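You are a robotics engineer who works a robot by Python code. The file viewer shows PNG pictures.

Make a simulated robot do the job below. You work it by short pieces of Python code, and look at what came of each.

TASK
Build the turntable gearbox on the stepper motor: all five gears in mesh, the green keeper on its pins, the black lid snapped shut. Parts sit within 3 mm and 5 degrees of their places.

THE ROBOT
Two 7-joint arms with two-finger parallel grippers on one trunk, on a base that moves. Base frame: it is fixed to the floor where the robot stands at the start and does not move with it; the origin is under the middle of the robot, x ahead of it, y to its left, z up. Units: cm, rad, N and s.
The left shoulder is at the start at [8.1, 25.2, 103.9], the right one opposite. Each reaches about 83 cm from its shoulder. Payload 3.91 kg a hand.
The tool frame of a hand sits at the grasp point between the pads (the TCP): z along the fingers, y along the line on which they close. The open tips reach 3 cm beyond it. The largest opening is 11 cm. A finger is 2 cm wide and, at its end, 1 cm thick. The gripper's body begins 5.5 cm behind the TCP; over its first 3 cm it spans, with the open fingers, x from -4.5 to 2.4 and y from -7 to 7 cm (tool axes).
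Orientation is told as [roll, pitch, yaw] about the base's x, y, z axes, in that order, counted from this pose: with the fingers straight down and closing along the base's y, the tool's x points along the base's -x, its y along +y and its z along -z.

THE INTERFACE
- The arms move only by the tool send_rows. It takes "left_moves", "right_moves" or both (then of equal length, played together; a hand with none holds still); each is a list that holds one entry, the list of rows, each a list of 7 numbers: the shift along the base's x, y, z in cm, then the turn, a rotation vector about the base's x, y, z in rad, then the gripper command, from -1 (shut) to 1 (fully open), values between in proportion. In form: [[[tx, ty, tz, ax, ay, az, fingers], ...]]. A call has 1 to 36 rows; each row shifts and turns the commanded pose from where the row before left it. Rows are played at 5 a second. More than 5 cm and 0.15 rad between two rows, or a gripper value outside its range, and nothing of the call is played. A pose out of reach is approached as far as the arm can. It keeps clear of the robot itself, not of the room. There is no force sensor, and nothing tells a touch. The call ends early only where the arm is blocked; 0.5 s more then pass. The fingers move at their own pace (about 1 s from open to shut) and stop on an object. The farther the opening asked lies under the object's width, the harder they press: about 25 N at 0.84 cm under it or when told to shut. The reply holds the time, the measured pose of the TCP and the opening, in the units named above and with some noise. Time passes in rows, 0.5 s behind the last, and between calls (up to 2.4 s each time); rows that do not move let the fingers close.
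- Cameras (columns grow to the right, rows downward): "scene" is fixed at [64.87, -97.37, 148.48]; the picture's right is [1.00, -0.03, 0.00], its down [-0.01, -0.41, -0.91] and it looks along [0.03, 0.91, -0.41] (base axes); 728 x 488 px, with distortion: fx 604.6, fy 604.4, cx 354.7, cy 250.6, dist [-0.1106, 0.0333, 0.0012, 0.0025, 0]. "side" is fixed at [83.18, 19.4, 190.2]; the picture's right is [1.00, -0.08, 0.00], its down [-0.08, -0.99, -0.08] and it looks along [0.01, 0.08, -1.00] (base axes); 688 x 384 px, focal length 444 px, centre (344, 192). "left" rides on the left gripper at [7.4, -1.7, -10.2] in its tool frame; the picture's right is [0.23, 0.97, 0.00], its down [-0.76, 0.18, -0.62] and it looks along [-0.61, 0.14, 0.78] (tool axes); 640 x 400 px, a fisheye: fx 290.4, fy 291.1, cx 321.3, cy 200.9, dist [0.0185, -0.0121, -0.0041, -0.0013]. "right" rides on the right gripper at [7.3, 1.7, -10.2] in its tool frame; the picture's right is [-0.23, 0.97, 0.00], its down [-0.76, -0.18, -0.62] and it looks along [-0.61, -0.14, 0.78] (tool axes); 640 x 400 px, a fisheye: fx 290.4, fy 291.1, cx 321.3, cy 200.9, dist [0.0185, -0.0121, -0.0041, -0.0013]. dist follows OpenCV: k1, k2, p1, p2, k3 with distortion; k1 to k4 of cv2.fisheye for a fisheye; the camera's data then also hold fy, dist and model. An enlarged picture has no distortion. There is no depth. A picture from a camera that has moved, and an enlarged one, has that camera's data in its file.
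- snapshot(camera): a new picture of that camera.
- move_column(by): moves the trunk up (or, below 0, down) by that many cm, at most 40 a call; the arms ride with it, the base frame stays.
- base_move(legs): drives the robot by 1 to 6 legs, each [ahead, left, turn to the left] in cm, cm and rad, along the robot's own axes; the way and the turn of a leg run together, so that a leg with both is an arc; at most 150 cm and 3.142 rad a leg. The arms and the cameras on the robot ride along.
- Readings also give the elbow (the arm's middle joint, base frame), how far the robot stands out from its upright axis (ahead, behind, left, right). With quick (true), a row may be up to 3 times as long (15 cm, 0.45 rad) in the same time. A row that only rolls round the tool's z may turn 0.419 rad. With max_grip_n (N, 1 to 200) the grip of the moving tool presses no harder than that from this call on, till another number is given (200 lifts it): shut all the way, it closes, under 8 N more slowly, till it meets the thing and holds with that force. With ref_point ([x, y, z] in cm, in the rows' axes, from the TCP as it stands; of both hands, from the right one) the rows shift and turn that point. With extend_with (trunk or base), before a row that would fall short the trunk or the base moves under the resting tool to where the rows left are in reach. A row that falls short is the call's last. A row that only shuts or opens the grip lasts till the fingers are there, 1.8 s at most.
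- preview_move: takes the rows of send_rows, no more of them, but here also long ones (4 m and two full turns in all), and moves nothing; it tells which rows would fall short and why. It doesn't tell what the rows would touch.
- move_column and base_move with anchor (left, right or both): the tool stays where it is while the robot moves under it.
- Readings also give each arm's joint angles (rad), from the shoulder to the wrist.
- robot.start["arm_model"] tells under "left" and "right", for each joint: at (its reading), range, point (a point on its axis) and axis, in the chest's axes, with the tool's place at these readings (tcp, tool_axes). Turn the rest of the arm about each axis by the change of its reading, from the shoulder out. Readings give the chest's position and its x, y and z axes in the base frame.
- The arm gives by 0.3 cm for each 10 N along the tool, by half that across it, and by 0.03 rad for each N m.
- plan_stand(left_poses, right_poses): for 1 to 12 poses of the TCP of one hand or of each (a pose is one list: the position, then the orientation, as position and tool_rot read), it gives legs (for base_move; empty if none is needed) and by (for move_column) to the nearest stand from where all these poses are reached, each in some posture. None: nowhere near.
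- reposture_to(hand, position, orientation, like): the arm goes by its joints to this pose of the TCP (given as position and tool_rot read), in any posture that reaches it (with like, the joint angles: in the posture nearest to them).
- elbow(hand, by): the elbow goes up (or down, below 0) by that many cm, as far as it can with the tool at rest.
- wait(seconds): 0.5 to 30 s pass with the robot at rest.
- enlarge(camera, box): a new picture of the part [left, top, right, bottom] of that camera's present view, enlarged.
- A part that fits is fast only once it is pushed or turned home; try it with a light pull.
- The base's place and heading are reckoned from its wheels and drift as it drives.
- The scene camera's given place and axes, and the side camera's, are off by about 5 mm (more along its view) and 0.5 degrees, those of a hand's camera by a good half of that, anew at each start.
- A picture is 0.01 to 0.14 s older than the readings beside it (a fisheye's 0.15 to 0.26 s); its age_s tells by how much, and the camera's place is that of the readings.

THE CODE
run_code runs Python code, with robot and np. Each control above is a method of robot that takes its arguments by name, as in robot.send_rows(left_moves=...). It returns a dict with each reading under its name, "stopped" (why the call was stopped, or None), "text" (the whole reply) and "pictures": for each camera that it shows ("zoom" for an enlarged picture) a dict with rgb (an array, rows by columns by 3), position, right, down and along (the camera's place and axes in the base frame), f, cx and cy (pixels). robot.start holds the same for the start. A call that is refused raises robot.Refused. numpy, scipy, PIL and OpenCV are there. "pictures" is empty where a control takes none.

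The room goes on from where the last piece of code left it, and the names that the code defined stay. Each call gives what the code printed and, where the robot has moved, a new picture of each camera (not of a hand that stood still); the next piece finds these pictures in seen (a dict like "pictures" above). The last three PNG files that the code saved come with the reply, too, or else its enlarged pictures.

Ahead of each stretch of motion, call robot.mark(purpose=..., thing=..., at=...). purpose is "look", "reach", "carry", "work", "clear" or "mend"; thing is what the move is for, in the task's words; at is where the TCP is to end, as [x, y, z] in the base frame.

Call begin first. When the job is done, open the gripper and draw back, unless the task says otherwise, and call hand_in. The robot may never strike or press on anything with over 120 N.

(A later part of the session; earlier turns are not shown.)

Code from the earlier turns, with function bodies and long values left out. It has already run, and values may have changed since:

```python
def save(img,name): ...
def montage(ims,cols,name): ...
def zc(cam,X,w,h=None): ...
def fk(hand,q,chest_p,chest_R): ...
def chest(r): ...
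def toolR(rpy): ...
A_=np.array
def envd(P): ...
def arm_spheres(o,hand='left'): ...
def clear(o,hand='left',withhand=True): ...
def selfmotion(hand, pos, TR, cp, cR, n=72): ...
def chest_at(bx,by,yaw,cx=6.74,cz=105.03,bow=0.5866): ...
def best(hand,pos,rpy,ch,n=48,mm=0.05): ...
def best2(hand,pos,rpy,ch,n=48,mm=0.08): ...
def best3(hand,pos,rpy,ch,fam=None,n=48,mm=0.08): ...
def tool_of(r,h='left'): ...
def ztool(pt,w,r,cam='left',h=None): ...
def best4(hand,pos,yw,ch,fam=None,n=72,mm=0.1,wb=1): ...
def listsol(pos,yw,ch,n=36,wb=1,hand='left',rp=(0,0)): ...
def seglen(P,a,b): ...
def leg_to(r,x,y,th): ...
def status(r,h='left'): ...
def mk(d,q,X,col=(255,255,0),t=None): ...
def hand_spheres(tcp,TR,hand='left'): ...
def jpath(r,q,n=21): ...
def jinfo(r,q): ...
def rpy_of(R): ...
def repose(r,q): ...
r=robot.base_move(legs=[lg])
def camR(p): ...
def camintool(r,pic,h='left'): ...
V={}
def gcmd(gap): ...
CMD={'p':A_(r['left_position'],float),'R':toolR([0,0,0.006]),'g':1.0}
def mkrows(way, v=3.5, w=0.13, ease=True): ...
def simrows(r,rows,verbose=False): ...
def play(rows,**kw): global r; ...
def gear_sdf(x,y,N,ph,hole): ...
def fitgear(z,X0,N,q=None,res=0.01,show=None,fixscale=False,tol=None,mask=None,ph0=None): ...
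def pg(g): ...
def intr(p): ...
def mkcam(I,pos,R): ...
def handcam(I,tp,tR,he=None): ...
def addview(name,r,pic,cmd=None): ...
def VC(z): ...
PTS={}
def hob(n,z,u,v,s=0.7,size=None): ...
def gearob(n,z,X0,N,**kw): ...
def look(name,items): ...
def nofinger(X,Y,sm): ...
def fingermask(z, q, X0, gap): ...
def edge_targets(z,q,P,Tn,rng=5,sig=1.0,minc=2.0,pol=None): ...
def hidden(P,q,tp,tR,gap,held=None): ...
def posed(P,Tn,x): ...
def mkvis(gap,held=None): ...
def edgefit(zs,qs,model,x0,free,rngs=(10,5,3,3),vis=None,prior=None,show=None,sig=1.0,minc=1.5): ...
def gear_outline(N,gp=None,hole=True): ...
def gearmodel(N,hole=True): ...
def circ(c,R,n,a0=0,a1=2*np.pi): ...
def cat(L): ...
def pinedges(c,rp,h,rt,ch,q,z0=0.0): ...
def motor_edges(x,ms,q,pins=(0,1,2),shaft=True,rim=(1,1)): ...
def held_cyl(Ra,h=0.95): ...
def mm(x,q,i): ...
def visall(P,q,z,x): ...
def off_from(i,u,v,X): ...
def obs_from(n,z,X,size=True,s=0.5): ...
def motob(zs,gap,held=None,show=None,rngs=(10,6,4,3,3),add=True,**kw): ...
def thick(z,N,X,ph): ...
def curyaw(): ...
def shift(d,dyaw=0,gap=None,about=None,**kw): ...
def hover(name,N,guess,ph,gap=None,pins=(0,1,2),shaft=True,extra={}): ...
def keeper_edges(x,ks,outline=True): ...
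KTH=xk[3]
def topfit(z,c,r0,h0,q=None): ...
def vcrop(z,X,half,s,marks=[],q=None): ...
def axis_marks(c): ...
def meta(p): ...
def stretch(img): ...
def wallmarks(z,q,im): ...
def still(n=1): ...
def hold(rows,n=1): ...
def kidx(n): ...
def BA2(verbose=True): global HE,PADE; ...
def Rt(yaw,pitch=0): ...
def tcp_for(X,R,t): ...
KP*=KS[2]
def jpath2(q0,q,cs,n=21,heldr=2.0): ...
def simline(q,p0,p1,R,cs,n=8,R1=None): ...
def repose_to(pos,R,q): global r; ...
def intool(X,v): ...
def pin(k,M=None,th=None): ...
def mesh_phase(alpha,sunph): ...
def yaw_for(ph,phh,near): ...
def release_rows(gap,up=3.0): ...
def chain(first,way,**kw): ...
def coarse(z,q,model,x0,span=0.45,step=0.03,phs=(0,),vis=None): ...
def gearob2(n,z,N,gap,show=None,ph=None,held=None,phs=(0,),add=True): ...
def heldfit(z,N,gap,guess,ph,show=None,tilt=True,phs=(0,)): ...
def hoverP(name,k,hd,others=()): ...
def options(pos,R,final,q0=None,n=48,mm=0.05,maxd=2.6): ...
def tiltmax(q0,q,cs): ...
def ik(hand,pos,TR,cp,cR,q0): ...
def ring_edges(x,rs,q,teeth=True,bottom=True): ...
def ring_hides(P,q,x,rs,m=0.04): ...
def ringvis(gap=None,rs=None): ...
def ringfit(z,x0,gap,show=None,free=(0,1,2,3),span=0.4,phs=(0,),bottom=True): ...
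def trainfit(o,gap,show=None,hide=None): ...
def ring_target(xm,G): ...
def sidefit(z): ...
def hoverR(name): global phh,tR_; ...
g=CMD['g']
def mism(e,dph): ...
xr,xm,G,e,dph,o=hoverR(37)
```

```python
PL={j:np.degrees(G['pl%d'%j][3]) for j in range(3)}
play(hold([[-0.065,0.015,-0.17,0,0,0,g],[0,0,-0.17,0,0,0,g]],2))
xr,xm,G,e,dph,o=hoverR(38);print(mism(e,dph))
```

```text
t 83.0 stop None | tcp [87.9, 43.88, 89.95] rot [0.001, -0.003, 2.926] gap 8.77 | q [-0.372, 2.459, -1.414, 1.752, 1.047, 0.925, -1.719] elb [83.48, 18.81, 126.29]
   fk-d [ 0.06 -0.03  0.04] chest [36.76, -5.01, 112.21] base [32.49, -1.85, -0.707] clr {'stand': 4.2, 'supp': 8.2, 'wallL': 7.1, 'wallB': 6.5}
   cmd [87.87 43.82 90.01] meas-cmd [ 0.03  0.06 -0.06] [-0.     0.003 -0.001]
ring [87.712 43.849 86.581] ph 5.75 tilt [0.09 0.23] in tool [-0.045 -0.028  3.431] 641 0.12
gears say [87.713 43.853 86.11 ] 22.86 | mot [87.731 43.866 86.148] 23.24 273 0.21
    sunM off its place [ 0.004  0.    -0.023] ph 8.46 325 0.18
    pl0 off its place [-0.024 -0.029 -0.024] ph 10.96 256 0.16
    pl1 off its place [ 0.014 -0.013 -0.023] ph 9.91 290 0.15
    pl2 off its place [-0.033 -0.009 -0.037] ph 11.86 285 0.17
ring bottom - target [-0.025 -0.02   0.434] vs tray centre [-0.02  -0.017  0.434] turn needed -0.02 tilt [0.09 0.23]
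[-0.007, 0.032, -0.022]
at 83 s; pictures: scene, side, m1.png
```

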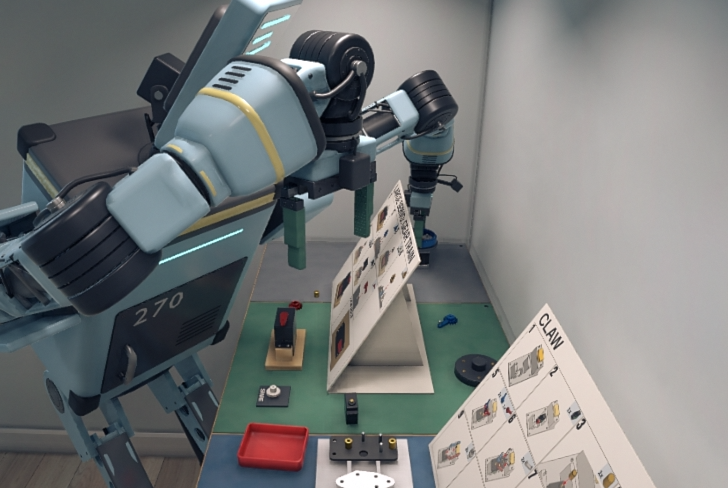

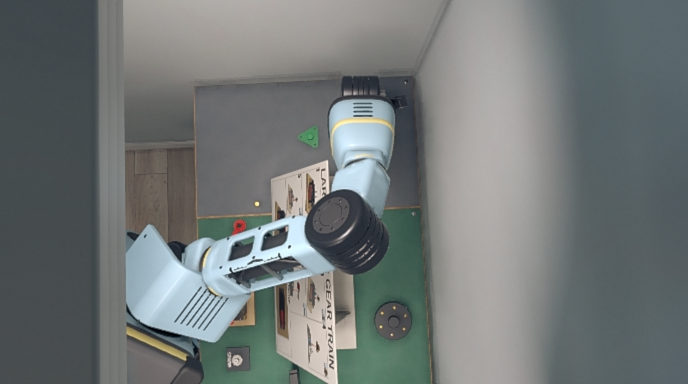

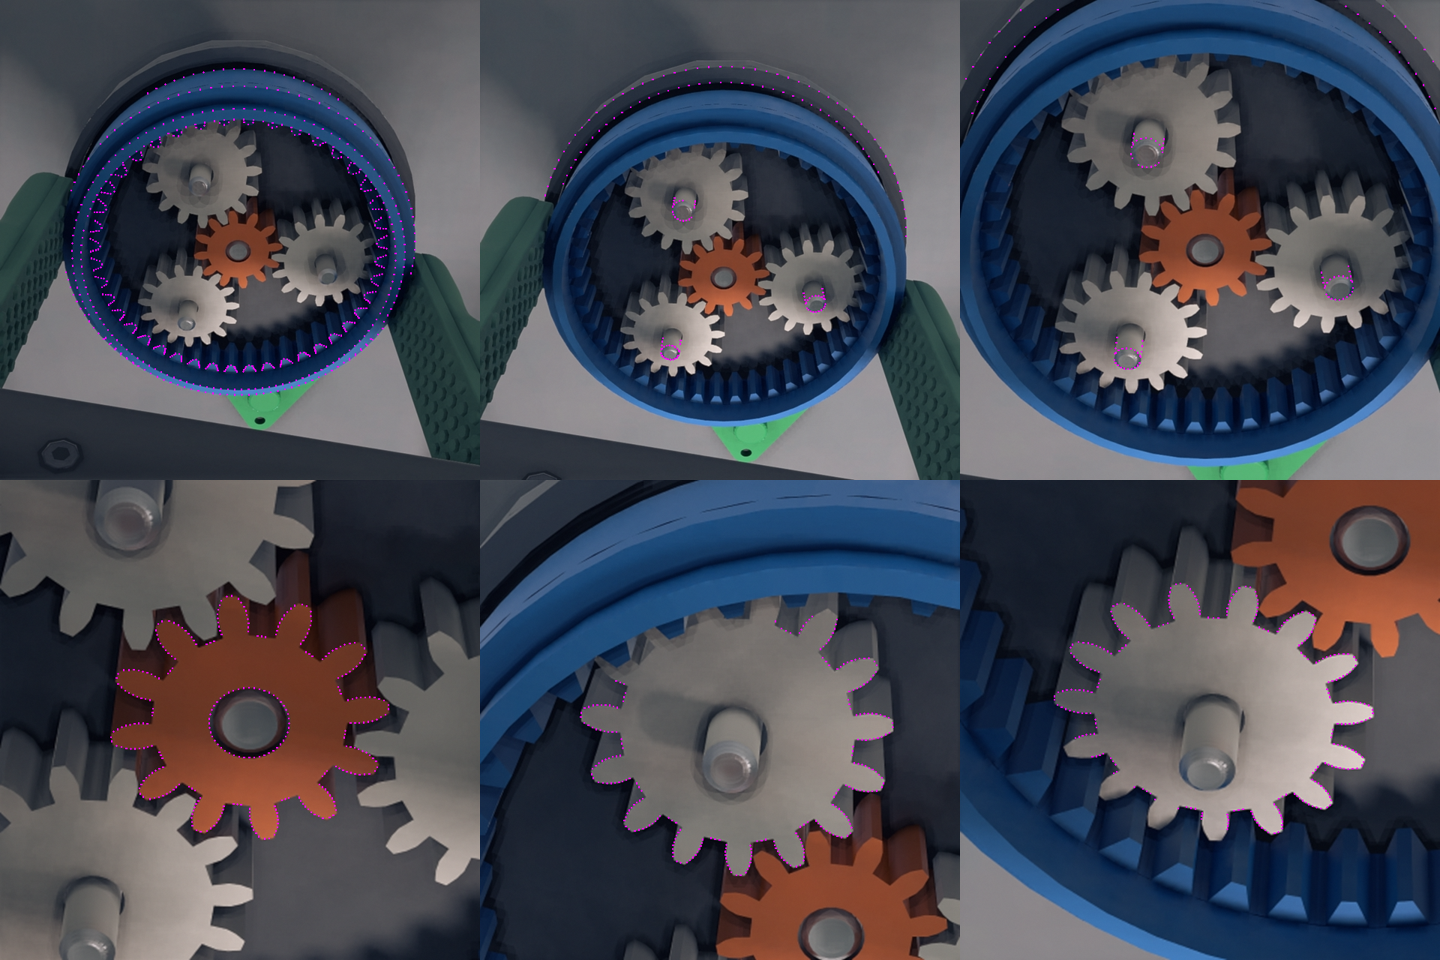

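```python
play(hold([[0,0,-0.25,0,0,0,g],[0,0,-0.27,0,0,0,g]],2))
xr,xm,G,e,dph,o=hoverR(39);print(mism(e,dph))
zz=zc('scene',[88.5,44,86.5],60);save(zz['rgb'],'m2.png')
```

```text
t 83.9 stop None | tcp [87.93, 43.88, 89.36] rot [0.002, -0.003, 2.926] gap 8.77 | q [-0.374, 2.45, -1.403, 1.751, 1.049, 0.915, -1.721] elb [83.68, 18.86, 126.2]
   fk-d [-0.04 -0.06  0.12] chest [36.75, -5.02, 112.21] base [32.49, -1.85, -0.707] clr {'stand': 3.9, 'supp': 8.0, 'wallL': 7.1, 'wallB': 6.5}
   cmd [87.87 43.82 89.49] meas-cmd [ 0.06  0.06 -0.13] [-0.001  0.003 -0.001]
ring [87.685 43.884 86.065] ph 5.78 tilt [-0.11 -0.09] in tool [-0.04  -0.027  3.43 ] 636 0.14
gears say [87.673 43.873 86.01 ] 22.93 | mot [87.706 43.883 86.073] 23.25 278 0.2
    sunM off its place [ 0.01  -0.002 -0.008] ph 8.48 325 0.18
    pl0 off its place [-0.019 -0.033 -0.002] ph 10.98 285 0.15
    pl1 off its place [ 0.016 -0.015 -0.017] ph 9.92 287 0.18
    pl2 off its place [-0.02  -0.007  0.006] ph 11.74 285 0.17
ring bottom - target [-0.034  0.004 -0.008] vs tray centre [-0.021  0.001 -0.008] turn needed -0.00 tilt [-0.11 -0.09]
[0.017, 0.018, -0.034]
at 84 s; pictures: scene, left, side, m1.png, m2.png
```

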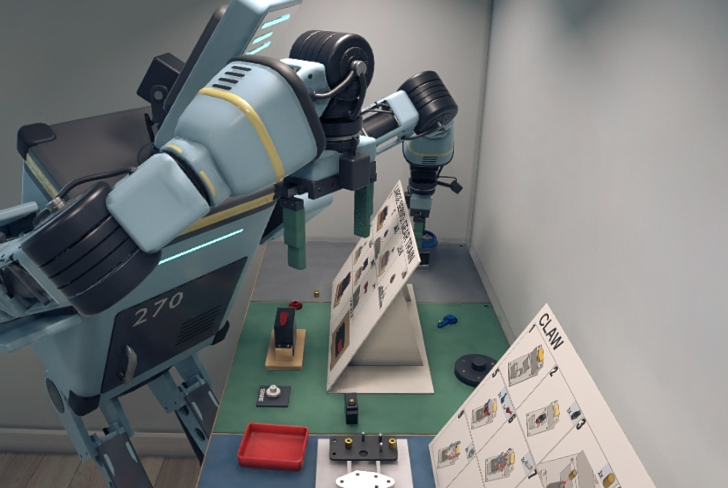

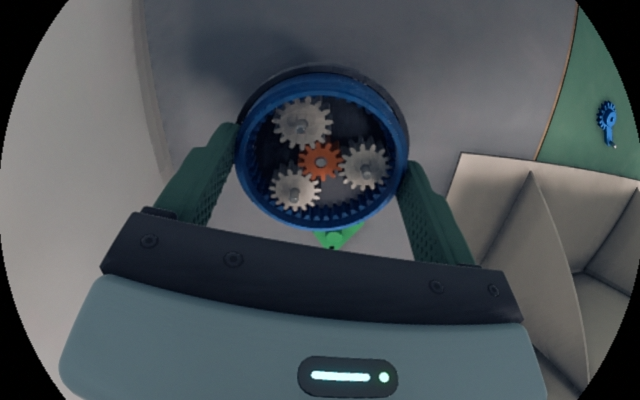

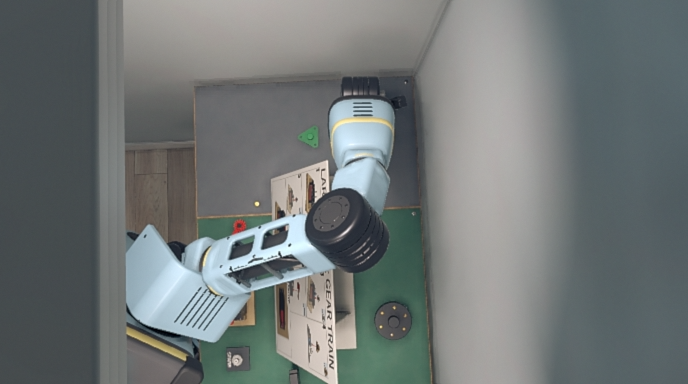

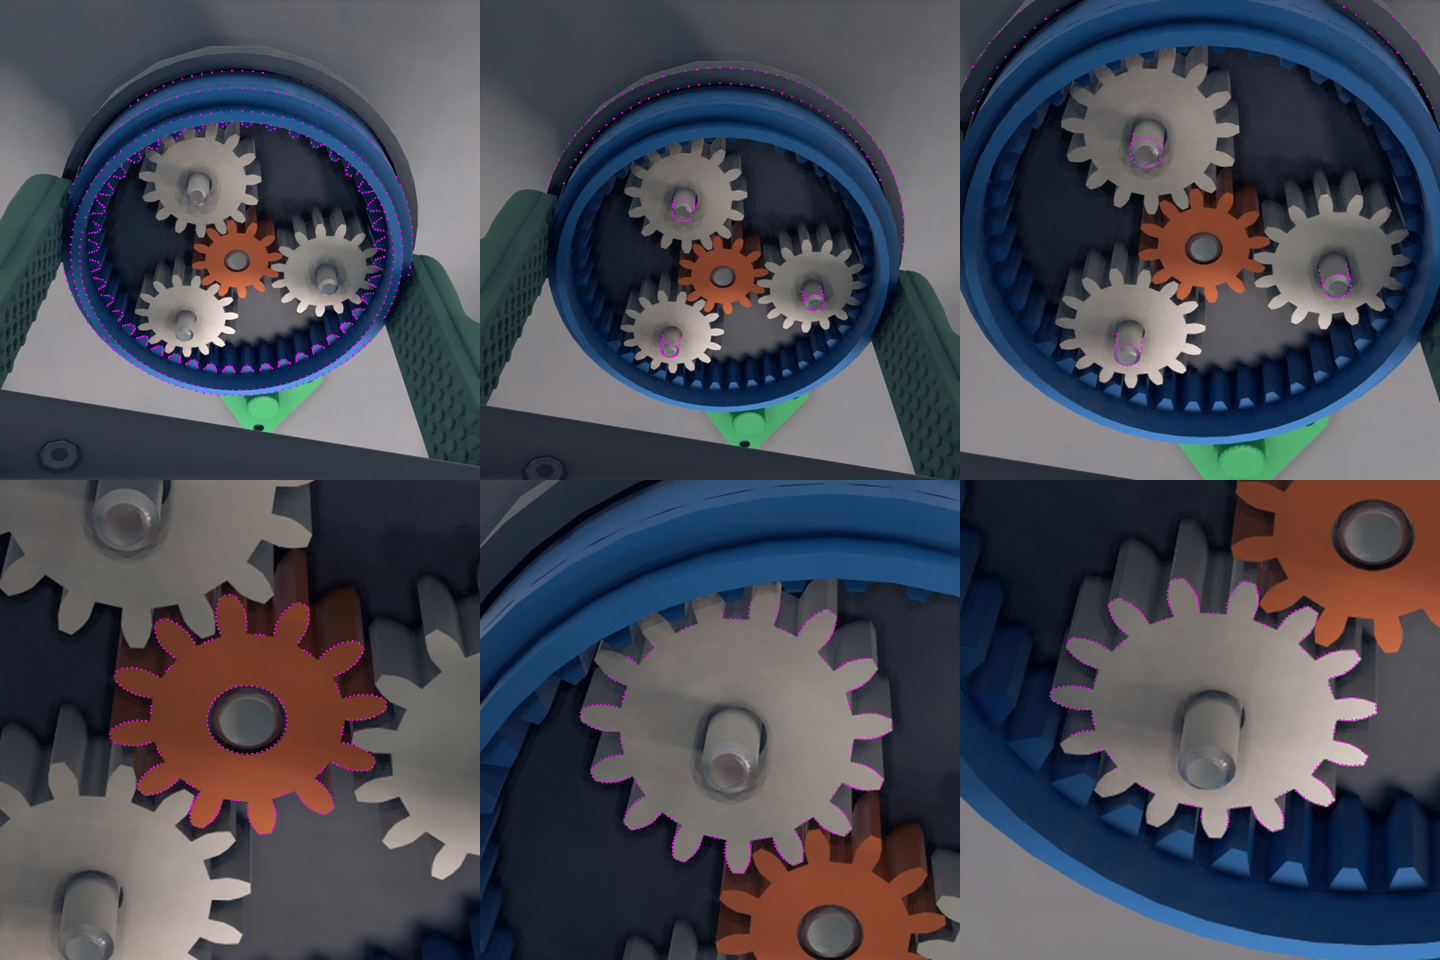

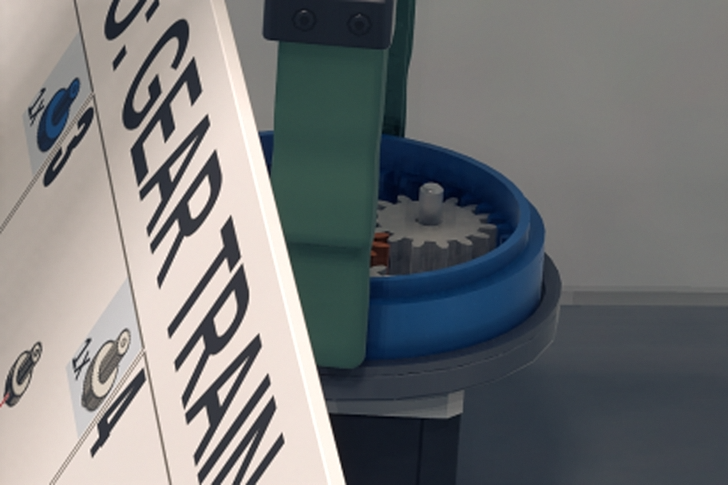

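```python
MTH=xm[3];SUNPH=np.degrees(G['sunM'][3]);PL={j:np.degrees(G['pl%d'%j][3]) for j in range(3)};PTS['mot']=A_([87.73,43.9,86.15]);PTS['sunM']=PTS['mot']+[0,0,1];RINGPH=5.78
sh=[]
def knob_edges(c,rk,hk,ch,q): return cat(pinedges(c,rk,hk,0,ch,q)+[circ(c+[0,0,hk],rk-ch,24)])
for i in(4,10):
    z=V['key',i];q=VC(z)
    xk,inf=edgefit([z],[q],lambda x,q,i:keeper_edges(x,KP),np.r_[PTS['key'],KTH,0,0],[0,1,2,3],rngs=(14,7,4,3))
    best=None
    for h0 in(0.7,0.9,1.1,1.3):
        kk,inf=edgefit([z],[q],lambda x,q,i:knob_edges(xk[:3],x[0],x[1],x[2],q),[0.8,h0,0.1],[0,1,2],rngs=(6,4,3));print(xk[:3],kk,inf['n'],inf['med'])
        if best is None or inf['med']<best[0]: best=(inf['med'],kk)
    edgefit([z],[q],lambda x,q,i:knob_edges(xk[:3],x[0],x[1],x[2],q),best[1],[0,1,2],rngs=(3,),show=sh)
montage(sh,2,'m1.png')
rel=release_rows(10.2,3.6);p0=CMD['p'].copy();qrel=simrows(r,rel)
for yw in(150,180):
    RK=Rt(yw,0);pK=A_([76.25,42.65,83.6]);print(yw);opts=options(pK+[0,0,9],RK,pK,q0=qrel,maxd=3)
```

```text
[76.226 42.664 80.329] [0.798 0.775 0.051] 60 0.49
[76.226 42.664 80.329] [0.798 0.985 0.095] 70 0.45
[76.226 42.664 80.329] [0.798 0.986 0.094] 68 0.42
[76.226 42.664 80.329] [0.798 1.239 0.096] 56 0.44
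[76.213 42.672 80.309] [0.8   0.788 0.044] 62 0.4
[76.213 42.672 80.309] [0.799 0.981 0.094] 69 0.38
[76.213 42.672 80.309] [0.799 0.981 0.094] 69 0.37
[76.213 42.672 80.309] [0.797 1.162 0.045] 63 0.6
sim end q [-0.34  2.51 -1.48  1.76  1.02  0.99 -1.71] elb [ 83.2  17.6 127.6] worst {'stand': 3.9, 'supp': 8.0, 'wallL': 7.1, 'wallB': 6.6} jmargin 0.06 rows 3
150
0 [-0.47  2.51 -1.63  2.11  1.29  1.07 -2.5 ] [ 84.  16. 125.] dip 0.2 dev 0.5 tilt 1 {'stand': 3.3, 'supp': 3.8, 'wallB': 6.6, 'motor': 0.9} | then [-0.5   2.35 -1.38  2.07  1.47  0.87 -2.6 ] {'stand': -2.0, 'supp': 3.6} 0.07
1 [-0.47  2.51 -1.63  2.11 -1.85 -1.07  0.64] [ 84.  16. 125.] dip 0.0 dev 18.7 tilt 58 {'stand': 3.3, 'supp': 4.3, 'wallL': -0.1, 'wallB': 6.6, 'tip': -5.8, 'motor': 1.6} | then [-0.5   2.36 -1.38  2.07 -1.67 -0.87  0.54] {'stand': -2.0, 'supp': 3.6} 0.07
2 [-0.61  2.5  -1.62  2.11  1.36  1.19 -2.53] [ 86.  15. 122.] dip 0.5 dev 0.7 tilt 2 {'stand': 2.5, 'supp': 3.7, 'wallB': 6.6, 'motor': 0.6} | then [-0.66  2.38 -1.35  2.07  1.54  0.99 -2.61] {'stand': -3.3, 'supp': 2.9} 0.07
3 [-0.61  2.5  -1.62  2.11 -1.78 -1.19  0.61] [ 86.  15. 122.] dip 0.0 dev 19.4 tilt 61 {'stand': 2.6, 'supp': 4.3, 'wallL': -0.2, 'wallB': 6.6, 'tip': -6.4, 'motor': 1.6} | then [-0.66  2.38 -1.35  2.07 -1.6  -0.99  0.53] {'stand': -3.3, 'supp': 2.9} 0.07
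4 [-0.74  2.5  -1.61  2.11  1.43  1.3  -2.56] [ 87.  15. 119.] dip 0.7 dev 0.9 tilt 3 {'stand': 1.6, 'supp': 3.6, 'wallB': 6.6, 'motor': 0.4} | then [-0.81  2.4  -1.32  2.07  1.6   1.11 -2.61] {'stand': -4.4, 'supp': 2.1} 0.08
5 [-0.74  2.5  -1.61  2.11 -1.72 -1.3   0.59] [ 87.  15. 119.] dip 0.0 dev 20.0 tilt 64 {'stand': 1.6, 'supp': 4.3, 'wallL': -0.3, 'wallB': 6.6, 'tip': -7.0, 'motor': 1.6} | then [-0.81  2.4  -1.32  2.07 -1.54 -1.11  0.53] {'stand': -4.4, 'supp': 2.1} 0.08
6 [-0.88  2.5  -1.6   2.11  1.49  1.42 -2.57] [ 88.  14. 116.] dip 0.9 dev 1.2 tilt 4 {'stand': 0.4, 'supp': 3.4, 'wallB': 6.6, 'motor': 0.2} | then [-0.95  2.43 -1.3   2.07  1.66  1.23 -2.6 ] {'stand': -5.3, 'supp': 1.3} 0.08
7 [-0.88  2.5  -1.6   2.11 -1.66 -1.42  0.57] [ 88.  14. 116.] dip 0.0 dev 20.5 tilt 66 {'stand': 0.4, 'supp': 4.3, 'wallL': -0.3, 'wallB': 6.6, 'tip': -7.5, 'motor': 1.6} | then [-0.95  2.43 -1.3   2.07 -1.48 -1.23  0.54] {'stand': -5.3, 'supp': 1.3} 0.07
8 [-1.02  2.49 -1.59  2.11  1.54  1.54 -2.58] [ 88.  14. 113.] dip 1.2 dev 1.5 tilt 5 {'stand': -0.8, 'supp': 3.3, 'wallB': 6.6, 'motor': 0.0} | then [-1.09  2.46 -1.29  2.07  1.72  1.35 -2.59] {'stand': -5.9, 'supp': 0.5} 0.06
9 [-1.02  2.49 -1.59  2.11 -1.6  -1.54  0.57] [ 88.  14. 113.] dip 0.0 dev 21.1 tilt 69 {'stand': -0.8, 'supp': 4.3, 'wallL': -0.4, 'wallB': 6.6, 'tip': -7.9, 'motor': 1.6} | then [-1.09  2.46 -1.29  2.07 -1.42 -1.35  0.55] {'stand': -5.9, 'supp': 0.5} 0.06
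180
0 [-0.47  2.51 -1.63  2.11  1.29  1.07 -1.98] [ 84.  16. 125.] dip 0.2 dev 0.5 tilt 1 {'stand': 2.5, 'supp': 2.9, 'wallB': 6.6, 'motor': 0.9} | then [-0.5   2.35 -1.38  2.07  1.47  0.87 -2.08] {'stand': -2.0, 'supp': 2.8} 0.07
1 [-0.47  2.51 -1.63  2.11 -1.85 -1.07  1.16] [ 84.  16. 125.] dip 0.0 dev 18.7 tilt 58 {'stand': 2.5, 'supp': 2.9, 'wallL': -0.1, 'wallB': 6.6, 'tip': -5.8, 'motor': 1.6} | then [-0.5   2.36 -1.38  2.07 -1.67 -0.87  1.07] {'stand': -2.0, 'supp': 2.8} 0.07
2 [-0.61  2.5  -1.62  2.11  1.36  1.19 -2.01] [ 86.  15. 122.] dip 0.5 dev 0.7 tilt 2 {'stand': 2.5, 'supp': 2.9, 'wallB': 6.6, 'motor': 0.6} | then [-0.66  2.38 -1.35  2.07  1.54  0.99 -2.09] {'stand': -3.3, 'supp': 2.8} 0.07
3 [-0.61  2.5  -1.62  2.11 -1.78 -1.19  1.13] [ 86.  15. 122.] dip 0.0 dev 19.4 tilt 61 {'stand': 2.5, 'supp': 2.9, 'wallL': -0.2, 'wallB': 6.6, 'tip': -6.4, 'motor': 1.6} | then [-0.66  2.38 -1.35  2.07 -1.6  -0.99  1.06] {'stand': -3.3, 'supp': 2.8} 0.07
4 [-0.74  2.5  -1.61  2.11  1.43  1.3  -2.03] [ 87.  15. 119.] dip 0.7 dev 0.9 tilt 3 {'stand': 1.6, 'supp': 2.9, 'wallB': 6.6, 'motor': 0.4} | then [-0.81  2.4  -1.32  2.07  1.6   1.11 -2.09] {'stand': -4.4, 'supp': 2.1} 0.08
5 [-0.74  2.5  -1.61  2.11 -1.72 -1.3   1.11] [ 87.  15. 119.] dip 0.0 dev 20.0 tilt 64 {'stand': 1.6, 'supp': 2.9, 'wallL': -0.3, 'wallB': 6.6, 'tip': -7.0, 'motor': 1.6} | then [-0.81  2.4  -1.32  2.07 -1.54 -1.11  1.05] {'stand': -4.4, 'supp': 2.1} 0.08
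6 [-0.88  2.5  -1.6   2.11  1.49  1.42 -2.05] [ 88.  14. 116.] dip 0.9 dev 1.2 tilt 4 {'stand': 0.4, 'supp': 2.8, 'wallB': 6.6, 'motor': 0.2} | then [-0.95  2.43 -1.3   2.07  1.66  1.23 -2.08] {'stand': -5.3, 'supp': 1.3} 0.08
7 [-0.88  2.5  -1.6   2.11 -1.66 -1.42  1.1 ] [ 88.  14. 116.] dip 0.0 dev 20.5 tilt 66 {'stand': 0.4, 'supp': 2.9, 'wallL': -0.4, 'wallB': 6.6, 'tip': -7.5, 'motor': 1.6} | then [-0.95  2.43 -1.3   2.07 -1.48 -1.23  1.06] {'stand': -5.3, 'supp': 1.3} 0.07
8 [-1.02  2.49 -1.59  2.11  1.54  1.54 -2.05] [ 88.  14. 113.] dip 1.2 dev 1.5 tilt 5 {'stand': -0.8, 'supp': 2.8, 'wallB': 6.6, 'motor': 0.0} | then [-1.09  2.46 -1.29  2.07  1.72  1.35 -2.06] {'stand': -5.9, 'supp': 0.5} 0.06
9 [-1.02  2.49 -1.59  2.11 -1.6  -1.54  1.09] [ 88.  14. 113.] dip 0.0 dev 21.1 tilt 69 {'stand': -0.8, 'supp': 2.9, 'wallL': -0.4, 'wallB': 6.6, 'tip': -7.9, 'motor': 1.6} | then [-1.09  2.46 -1.29  2.07 -1.42 -1.35  1.08] {'stand': -5.9, 'supp': 0.5} 0.06
at 84 s; pictures: m1.png
```

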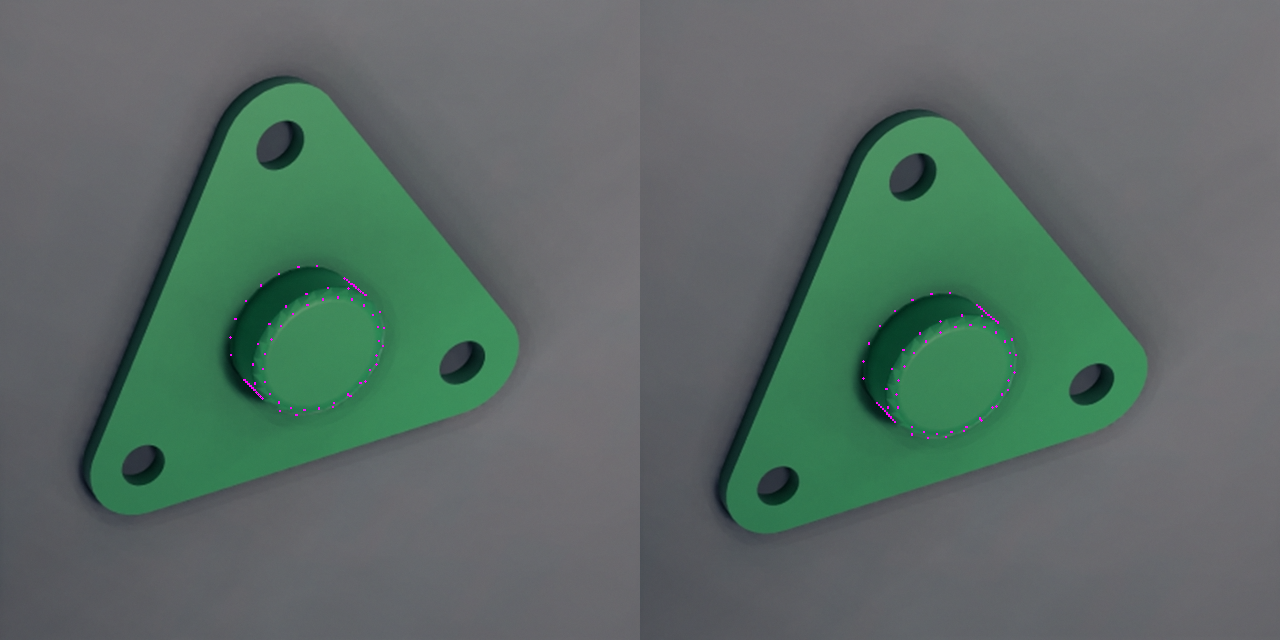

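```python
def options(pos,R,final,q0=None,n=48,mm=0.05,maxd=2.6,sel=lambda q:True):
    q0=A_(r['left_joint angles']) if q0 is None else q0;cs=chest(r);out=[]
    for q,mg in selfmotion('left',A_(pos,float),R,*cs,n=n):
        if q[1]<1.6 or mg<mm or np.abs(q-q0).max()>maxd or not sel(q): continue
        qf=q;ws=[];pp=A_(pos,float)
        for f_ in np.atleast_2d(final): qf,w,m2=simline(qf,pp,A_(f_,float),R,cs);ws.append((w,float(m2)));pp=A_(f_,float)
        rr={'left_joint angles':q0,'chest position':r['chest position'],'chest axes':r['chest axes']}
        print(len(out),q.round(2),fk('left',q,*cs)[2][3].round(0),'dip %.1f dev %.1f'%jinfo(rr,q),'tilt %.0f'%tiltmax(q0,q,cs),jpath2(q0,q,cs),'| then',qf.round(2),ws);out.append(q)
    return out
rel=release_rows(10.2,5.0);qrel=simrows(r,rel)
for W,yw in(([84,43.5,95],180),([80,43.5,94],180),([77,43,93],180)):
    RK=Rt(yw,0);print(W,yw);opts=options(W,RK,[[76.5,42.7,91],pK],q0=qrel,maxd=3.5,mm=0.02,sel=lambda q:q[5]>0 and q[4]<0.3)
```

```text
sim end q [-0.33  2.53 -1.51  1.76  1.    1.02 -1.7 ] elb [ 83.   17.1 128.2] worst {'stand': 3.9, 'supp': 8.0, 'wallL': 7.1, 'wallB': 6.6} jmargin 0.04 rows 3
[84, 43.5, 95] 180
0 [ 2.4   2.38 -1.52  1.88 -1.72  1.91  0.18] [ 55.  46. 104.] dip 0.0 dev 11.9 tilt 42 {'stand': 0.5, 'supp': 4.5, 'wallL': 6.1, 'wallB': 6.6, 'tip': -1.1, 'motor': 3.0} | then [ 0.93  2.36 -1.77  2.07 -0.91  0.37 -0.13] [({'stand': 2.4, 'supp': 2.8, 'wallL': 6.9}, 0.0), ({'stand': 2.4, 'supp': 2.8}, 0.03)]
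1 [ 2.26  2.39 -1.5   1.88 -1.64  1.8   0.19] [ 54.  46. 107.] dip 0.0 dev 11.2 tilt 40 {'stand': 0.5, 'supp': 4.5, 'wallL': 6.1, 'wallB': 6.6, 'tip': -0.6, 'motor': 3.0} | then [ 0.93  2.36 -1.77  2.07 -0.91  0.37 -0.13] [({'stand': 2.4, 'supp': 2.8, 'wallL': 6.4}, 0.0), ({'stand': 2.4, 'supp': 2.8}, 0.03)]
2 [ 2.12  2.4  -1.49  1.88 -1.57  1.69  0.19] [ 53.  46. 110.] dip 0.0 dev 10.5 tilt 38 {'stand': 0.4, 'supp': 4.6, 'wallL': 6.1, 'wallB': 6.6, 'tip': 0.0, 'motor': 3.0} | then [ 0.93  2.36 -1.77  2.07 -0.91  0.37 -0.13] [({'stand': 2.4, 'supp': 2.8, 'wallL': 6.2}, 0.0), ({'stand': 2.4, 'supp': 2.8}, 0.03)]
3 [ 1.99  2.41 -1.48  1.88 -1.5   1.58  0.19] [ 53.  46. 114.] dip 0.0 dev 9.7 tilt 35 {'stand': 0.4, 'supp': 4.7, 'wallL': 6.2, 'wallB': 6.6, 'tip': 0.6, 'motor': 3.0} | then [ 0.93  2.36 -1.77  2.07 -0.91  0.37 -0.13] [({'stand': 2.4, 'supp': 2.8, 'wallL': 6.3}, 0.0), ({'stand': 2.4, 'supp': 2.8}, 0.03)]
4 [ 1.85  2.42 -1.47  1.88 -1.43  1.47  0.18] [ 53.  46. 117.] dip 0.0 dev 8.9 tilt 32 {'stand': 0.6, 'supp': 4.8, 'wallL': 6.6, 'wallB': 6.6, 'tip': 1.3, 'motor': 3.0} | then [ 0.93  2.36 -1.77  2.07 -0.91  0.37 -0.13] [({'stand': 2.4, 'supp': 2.8, 'wallL': 6.6}, 0.0), ({'stand': 2.4, 'supp': 2.8}, 0.03)]
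5 [ 1.71  2.43 -1.46  1.88 -1.35  1.36  0.16] [ 54.  45. 120.] dip 0.0 dev 8.1 tilt 29 {'stand': 0.8, 'supp': 5.0, 'wallB': 6.6, 'tip': 2.1, 'motor': 3.0} | then [ 0.93  2.36 -1.77  2.07 -0.91  0.37 -0.13] [({'stand': 2.4, 'supp': 2.8}, 0.0), ({'stand': 2.4, 'supp': 2.8}, 0.03)]
6 [ 1.58  2.44 -1.46  1.88 -1.27  1.26  0.13] [ 54.  44. 123.] dip 0.0 dev 7.2 tilt 26 {'stand': 1.1, 'supp': 5.1, 'wallB': 6.6, 'tip': 2.8, 'motor': 3.0} | then [ 0.93  2.36 -1.77  2.07 -0.91  0.37 -0.13] [({'stand': 2.4, 'supp': 2.8}, 0.0), ({'stand': 2.4, 'supp': 2.8}, 0.03)]
7 [ 1.45  2.45 -1.46  1.88 -1.19  1.15  0.09] [ 55.  43. 125.] dip 0.0 dev 6.3 tilt 24 {'stand': 1.5, 'supp': 5.3, 'wallB': 6.6, 'tip': 3.7, 'motor': 3.0} | then [ 0.93  2.36 -1.77  2.07 -0.91  0.37 -0.13] [({'stand': 2.4, 'supp': 2.8}, 0.0), ({'stand': 2.4, 'supp': 2.8}, 0.03)]
8 [ 1.32  2.46 -1.46  1.88 -1.09  1.06  0.04] [ 57.  42. 128.] dip 0.0 dev 5.5 tilt 21 {'stand': 1.9, 'supp': 5.6, 'wallB': 6.6, 'tip': 4.6, 'motor': 3.0} | then [ 0.93  2.36 -1.77  2.07 -0.91  0.37 -0.13] [({'stand': 2.4, 'supp': 2.8}, 0.0), ({'stand': 2.4, 'supp': 2.8}, 0.03)]
9 [ 1.19  2.47 -1.46  1.88 -0.99  0.96 -0.03] [ 58.  40. 130.] dip 0.0 dev 4.6 tilt 18 {'stand': 2.4, 'supp': 5.8, 'wallB': 6.6, 'tip': 5.5, 'motor': 3.0} | then [ 0.93  2.36 -1.77  2.07 -0.91  0.37 -0.13] [({'stand': 2.4, 'supp': 2.8}, 0.0), ({'stand': 2.4, 'supp': 2.8}, 0.03)]
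10 [ 1.06  2.48 -1.46  1.88 -0.86  0.87 -0.11] [ 60.  38. 132.] dip 0.0 dev 3.7 tilt 16 {'stand': 2.9, 'supp': 6.1, 'wallB': 6.6, 'tip': 6.4, 'motor': 3.0} | then [ 0.93  2.36 -1.77  2.07 -0.91  0.37 -0.13] [({'stand': 2.4, 'supp': 2.8}, 0.0), ({'stand': 2.4, 'supp': 2.8}, 0.03)]
11 [ 0.93  2.49 -1.46  1.88 -0.72  0.8  -0.21] [ 61.  37. 134.] dip 0.0 dev 2.9 tilt 13 {'stand': 3.4, 'supp': 6.4, 'wallB': 6.6, 'motor': 3.0} | then [ 0.92  2.36 -1.76  2.07 -0.88  0.36 -0.15] [({'stand': 2.4, 'supp': 2.8}, 0.0), ({'stand': 2.4, 'supp': 2.8}, 0.03)]
12 [ 0.8   2.5  -1.47  1.88 -0.56  0.73 -0.34] [ 63.  34. 135.] dip 0.0 dev 2.1 tilt 11 {'stand': 3.7, 'supp': 6.7, 'wallB': 6.6, 'motor': 3.0} | then [ 0.81  2.34 -1.74  2.07 -0.67  0.3  -0.33] [({'stand': 2.4, 'supp': 2.8}, 0.01), ({'stand': 2.4, 'supp': 2.8}, 0.04)]
13 [ 0.68  2.51 -1.48  1.88 -0.37  0.68 -0.49] [ 66.  32. 136.] dip 0.0 dev 1.4 tilt 9 {'stand': 3.9, 'supp': 7.0, 'wallB': 6.6, 'motor': 3.0} | then [ 0.72  2.33 -1.72  2.07 -0.45  0.27 -0.53] [({'stand': 2.4, 'supp': 2.8}, 0.02), ({'stand': 2.4, 'supp': 2.8}, 0.05)]
14 [ 0.55  2.52 -1.49  1.88 -0.16  0.65 -0.66] [ 68.  30. 137.] dip 0.0 dev 0.8 tilt 6 {'stand': 4.1, 'wallB': 6.6, 'motor': 3.0} | then [ 0.65  2.33 -1.7   2.07 -0.22  0.25 -0.74] [({'stand': 2.4, 'supp': 2.8}, 0.03), ({'stand': 2.4, 'supp': 2.8}, 0.05)]
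15 [ 0.43  2.53 -1.5   1.88  0.05  0.65 -0.84] [ 70.  28. 137.] dip 0.0 dev 0.3 tilt 5 {'stand': 4.2, 'wallB': 6.6, 'motor': 3.0} | then [ 0.57  2.32 -1.68  2.07  0.02  0.24 -0.96] [({'stand': 2.4, 'supp': 2.8}, 0.03), ({'stand': 2.4, 'supp': 2.8}, 0.06)]
16 [ 0.3   2.54 -1.51  1.88  0.27  0.66 -1.02] [ 72.  26. 136.] dip 0.0 dev 0.2 tilt 3 {'stand': 4.2, 'wallB': 6.6, 'motor': 3.0} | then [ 0.5   2.32 -1.66  2.07  0.26  0.25 -1.18] [({'stand': 2.4, 'supp': 2.8}, 0.03), ({'stand': 2.4, 'supp': 2.8}, 0.07)]
[80, 43.5, 94] 180
0 [ 2.45  2.51 -1.52  1.99 -1.74  1.94  0.16] [ 51.  45. 102.] dip 0.0 dev 11.9 tilt 42 {'stand': 0.3, 'supp': 4.0, 'wallL': 6.6, 'wallB': 6.6, 'tip': -1.8, 'motor': 2.6} | then [ 0.92  2.36 -1.76  2.07 -0.9   0.37 -0.14] [({'stand': 2.4, 'supp': 2.8}, 0.0), ({'stand': 2.4, 'supp': 2.8}, 0.03)]
1 [ 2.31  2.51 -1.52  1.99 -1.67  1.83  0.17] [ 50.  46. 105.] dip 0.0 dev 11.2 tilt 40 {'stand': 0.3, 'supp': 3.9, 'wallL': 6.6, 'wallB': 6.6, 'tip': -1.5, 'motor': 2.6} | then [ 0.92  2.36 -1.76  2.07 -0.9   0.37 -0.14] [({'stand': 2.4, 'supp': 2.8}, 0.0), ({'stand': 2.4, 'supp': 2.8}, 0.03)]
2 [ 2.18  2.52 -1.52  1.99 -1.6   1.72  0.18] [ 50.  46. 109.] dip 0.0 dev 10.5 tilt 38 {'stand': 0.2, 'supp': 3.9, 'wallL': 6.6, 'wallB': 6.6, 'tip': -0.9, 'motor': 2.6} | then [ 0.92  2.36 -1.76  2.07 -0.9   0.37 -0.14] [({'stand': 2.4, 'supp': 2.8, 'wallL': 6.8}, 0.0), ({'stand': 2.4, 'supp': 2.8}, 0.03)]
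3 [ 2.05  2.52 -1.52  1.99 -1.54  1.6   0.18] [ 49.  46. 112.] dip 0.0 dev 9.7 tilt 35 {'stand': 0.3, 'supp': 4.0, 'wallL': 6.7, 'wallB': 6.6, 'tip': -0.2, 'motor': 2.6} | then [ 0.92  2.36 -1.76  2.07 -0.9   0.37 -0.14] [({'stand': 2.4, 'supp': 2.8, 'wallL': 6.7}, 0.0), ({'stand': 2.4, 'supp': 2.8}, 0.03)]
4 [ 1.92  2.53 -1.52  1.99 -1.47  1.49  0.17] [ 49.  46. 115.] dip 0.0 dev 8.8 tilt 32 {'stand': 0.3, 'supp': 4.0, 'wallL': 6.9, 'wallB': 6.6, 'tip': 0.8, 'motor': 2.6} | then [ 0.92  2.36 -1.76  2.07 -0.9   0.37 -0.14] [({'stand': 2.4, 'supp': 2.8, 'wallL': 6.9}, 0.0), ({'stand': 2.4, 'supp': 2.8}, 0.03)]
5 [ 1.79  2.53 -1.52  1.99 -1.41  1.38  0.16] [ 50.  45. 118.] dip 0.0 dev 7.9 tilt 30 {'stand': 0.5, 'supp': 4.0, 'wallB': 6.6, 'tip': 1.7, 'motor': 2.6} | then [ 0.92  2.36 -1.76  2.07 -0.9   0.37 -0.14] [({'stand': 2.4, 'supp': 2.8, 'wallL': 7.0}, 0.0), ({'stand': 2.4, 'supp': 2.8}, 0.03)]
6 [ 1.67  2.54 -1.53  1.99 -1.34  1.27  0.13] [ 50.  45. 122.] dip 0.0 dev 7.0 tilt 27 {'stand': 0.8, 'supp': 4.1, 'wallB': 6.6, 'tip': 2.6, 'motor': 2.6} | then [ 0.92  2.36 -1.76  2.07 -0.9   0.37 -0.14] [({'stand': 2.4, 'supp': 2.8, 'wallL': 7.0}, 0.0), ({'stand': 2.4, 'supp': 2.8}, 0.03)]
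7 [ 1.54  2.54 -1.53  1.99 -1.26  1.16  0.1 ] [ 51.  44. 125.] dip 0.0 dev 6.1 tilt 24 {'stand': 1.1, 'supp': 4.2, 'wallB': 6.6, 'tip': 3.6, 'motor': 2.6} | then [ 0.91  2.36 -1.76  2.07 -0.87  0.36 -0.16] [({'stand': 2.4, 'supp': 2.8}, 0.0), ({'stand': 2.4, 'supp': 2.8}, 0.03)]
[77, 43, 93] 180
at 84 s; pictures: none, as the robot has not moved
```

```python
import inspect
print(CMD)
print(r['text'][:1500])
print(np.round(np.array(rel),3))
```

```text
{'p': array([87.868, 43.815, 89.49 ]), 'R': array([[ 0.977, -0.213,  0.   ],
       [-0.213, -0.977,  0.   ],
       [ 0.   ,  0.   , -1.   ]]), 'g': -1.0}
time_s: 83.9
left_position: [87.93, 43.88, 89.36]
left_tool_rot: [0.002, -0.003, 2.926]
left_finger_gap: 8.77
left_joint angles: [-0.374, 2.45, -1.403, 1.751, 1.049, 0.915, -1.721]
left_elbow: [83.68, 18.86, 126.2]
right_position: [65.61, -29.77, 120.56]
right_tool_rot: [-0.001, 0.002, -0.709]
right_finger_gap: 11.02
right_joint angles: [2.473, 0.129, -1.203, 1.419, 1.939, -2.019, 1.449]
right_elbow: [43.88, -46.3, 125.08]
left joints allow a turn about the tool's z of: [2.793, -4.887]
trunk travel left (down, up): [-37.8, 13.6]
robot x, y, heading: [32.49, -1.85, -0.707]
stands out: [48.1, 29.9, 77.9, 33.9]
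chest position: [36.75, -5.02, 112.21]
chest axes: [[0.6665, -0.5694, -0.4811], [0.6496, 0.7603, 0.0001], [0.3657, -0.3126, 0.8766]]
[[0.    0.    0.    0.    0.    0.    0.855]
 [0.    0.    0.7   0.    0.    0.    0.855]
 [0.    0.    4.3   0.    0.    0.    0.855]]
at 84 s; pictures: none, as the robot has not moved
```

```python
robot.mark(purpose='clear',thing='blue ring gear',at=[87.9,43.8,94.5])
play(rel)
o=look(40,{'mot':(A_(PTS['mot'])+[0,0,1],13),'key':(PTS['key'],10)})
montage([o[k]['rgb'] for k in o],2,'m1.png')
```

```text
t 85.2 stop None | tcp [87.83, 43.73, 94.35] rot [0.001, -0.003, 2.926] gap 10.24 | q [-0.346, 2.524, -1.503, 1.756, 1.005, 1.016, -1.695] elb [83.13, 17.27, 128.21]
   fk-d [-0.05  0.11 -0.02] chest [36.6, -4.91, 112.39] base [32.48, -1.86, -0.707] clr {'stand': 6.2, 'wallL': 7.1, 'wallB': 6.6}
   cmd [87.87 43.82 94.49] meas-cmd [-0.04 -0.09 -0.14] [-0.     0.003 -0.001]
Traceback (most recent call last):
  File "code94", line 4, in <module>
    montage([o[k]['rgb'] for k in o],2,'m1.png')
    ~~~~~~~^^^^^^^^^^^^^^^^^^^^^^^^^^^^^^^^^^^^^
  File "code8", line 22, in montage
    w=max(i.width for i in ims);h=max(i.height for i in ims)
  File "code8", line 22, in <genexpr>
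    w=max(i.width for i in ims);h=max(i.height for i in ims)
          ^^^^^^^
AttributeError: 'numpy.ndarray' object has no attribute 'width'
at 85 s; pictures: scene, left, side, 557_zoom.png, 559_zoom.png
```

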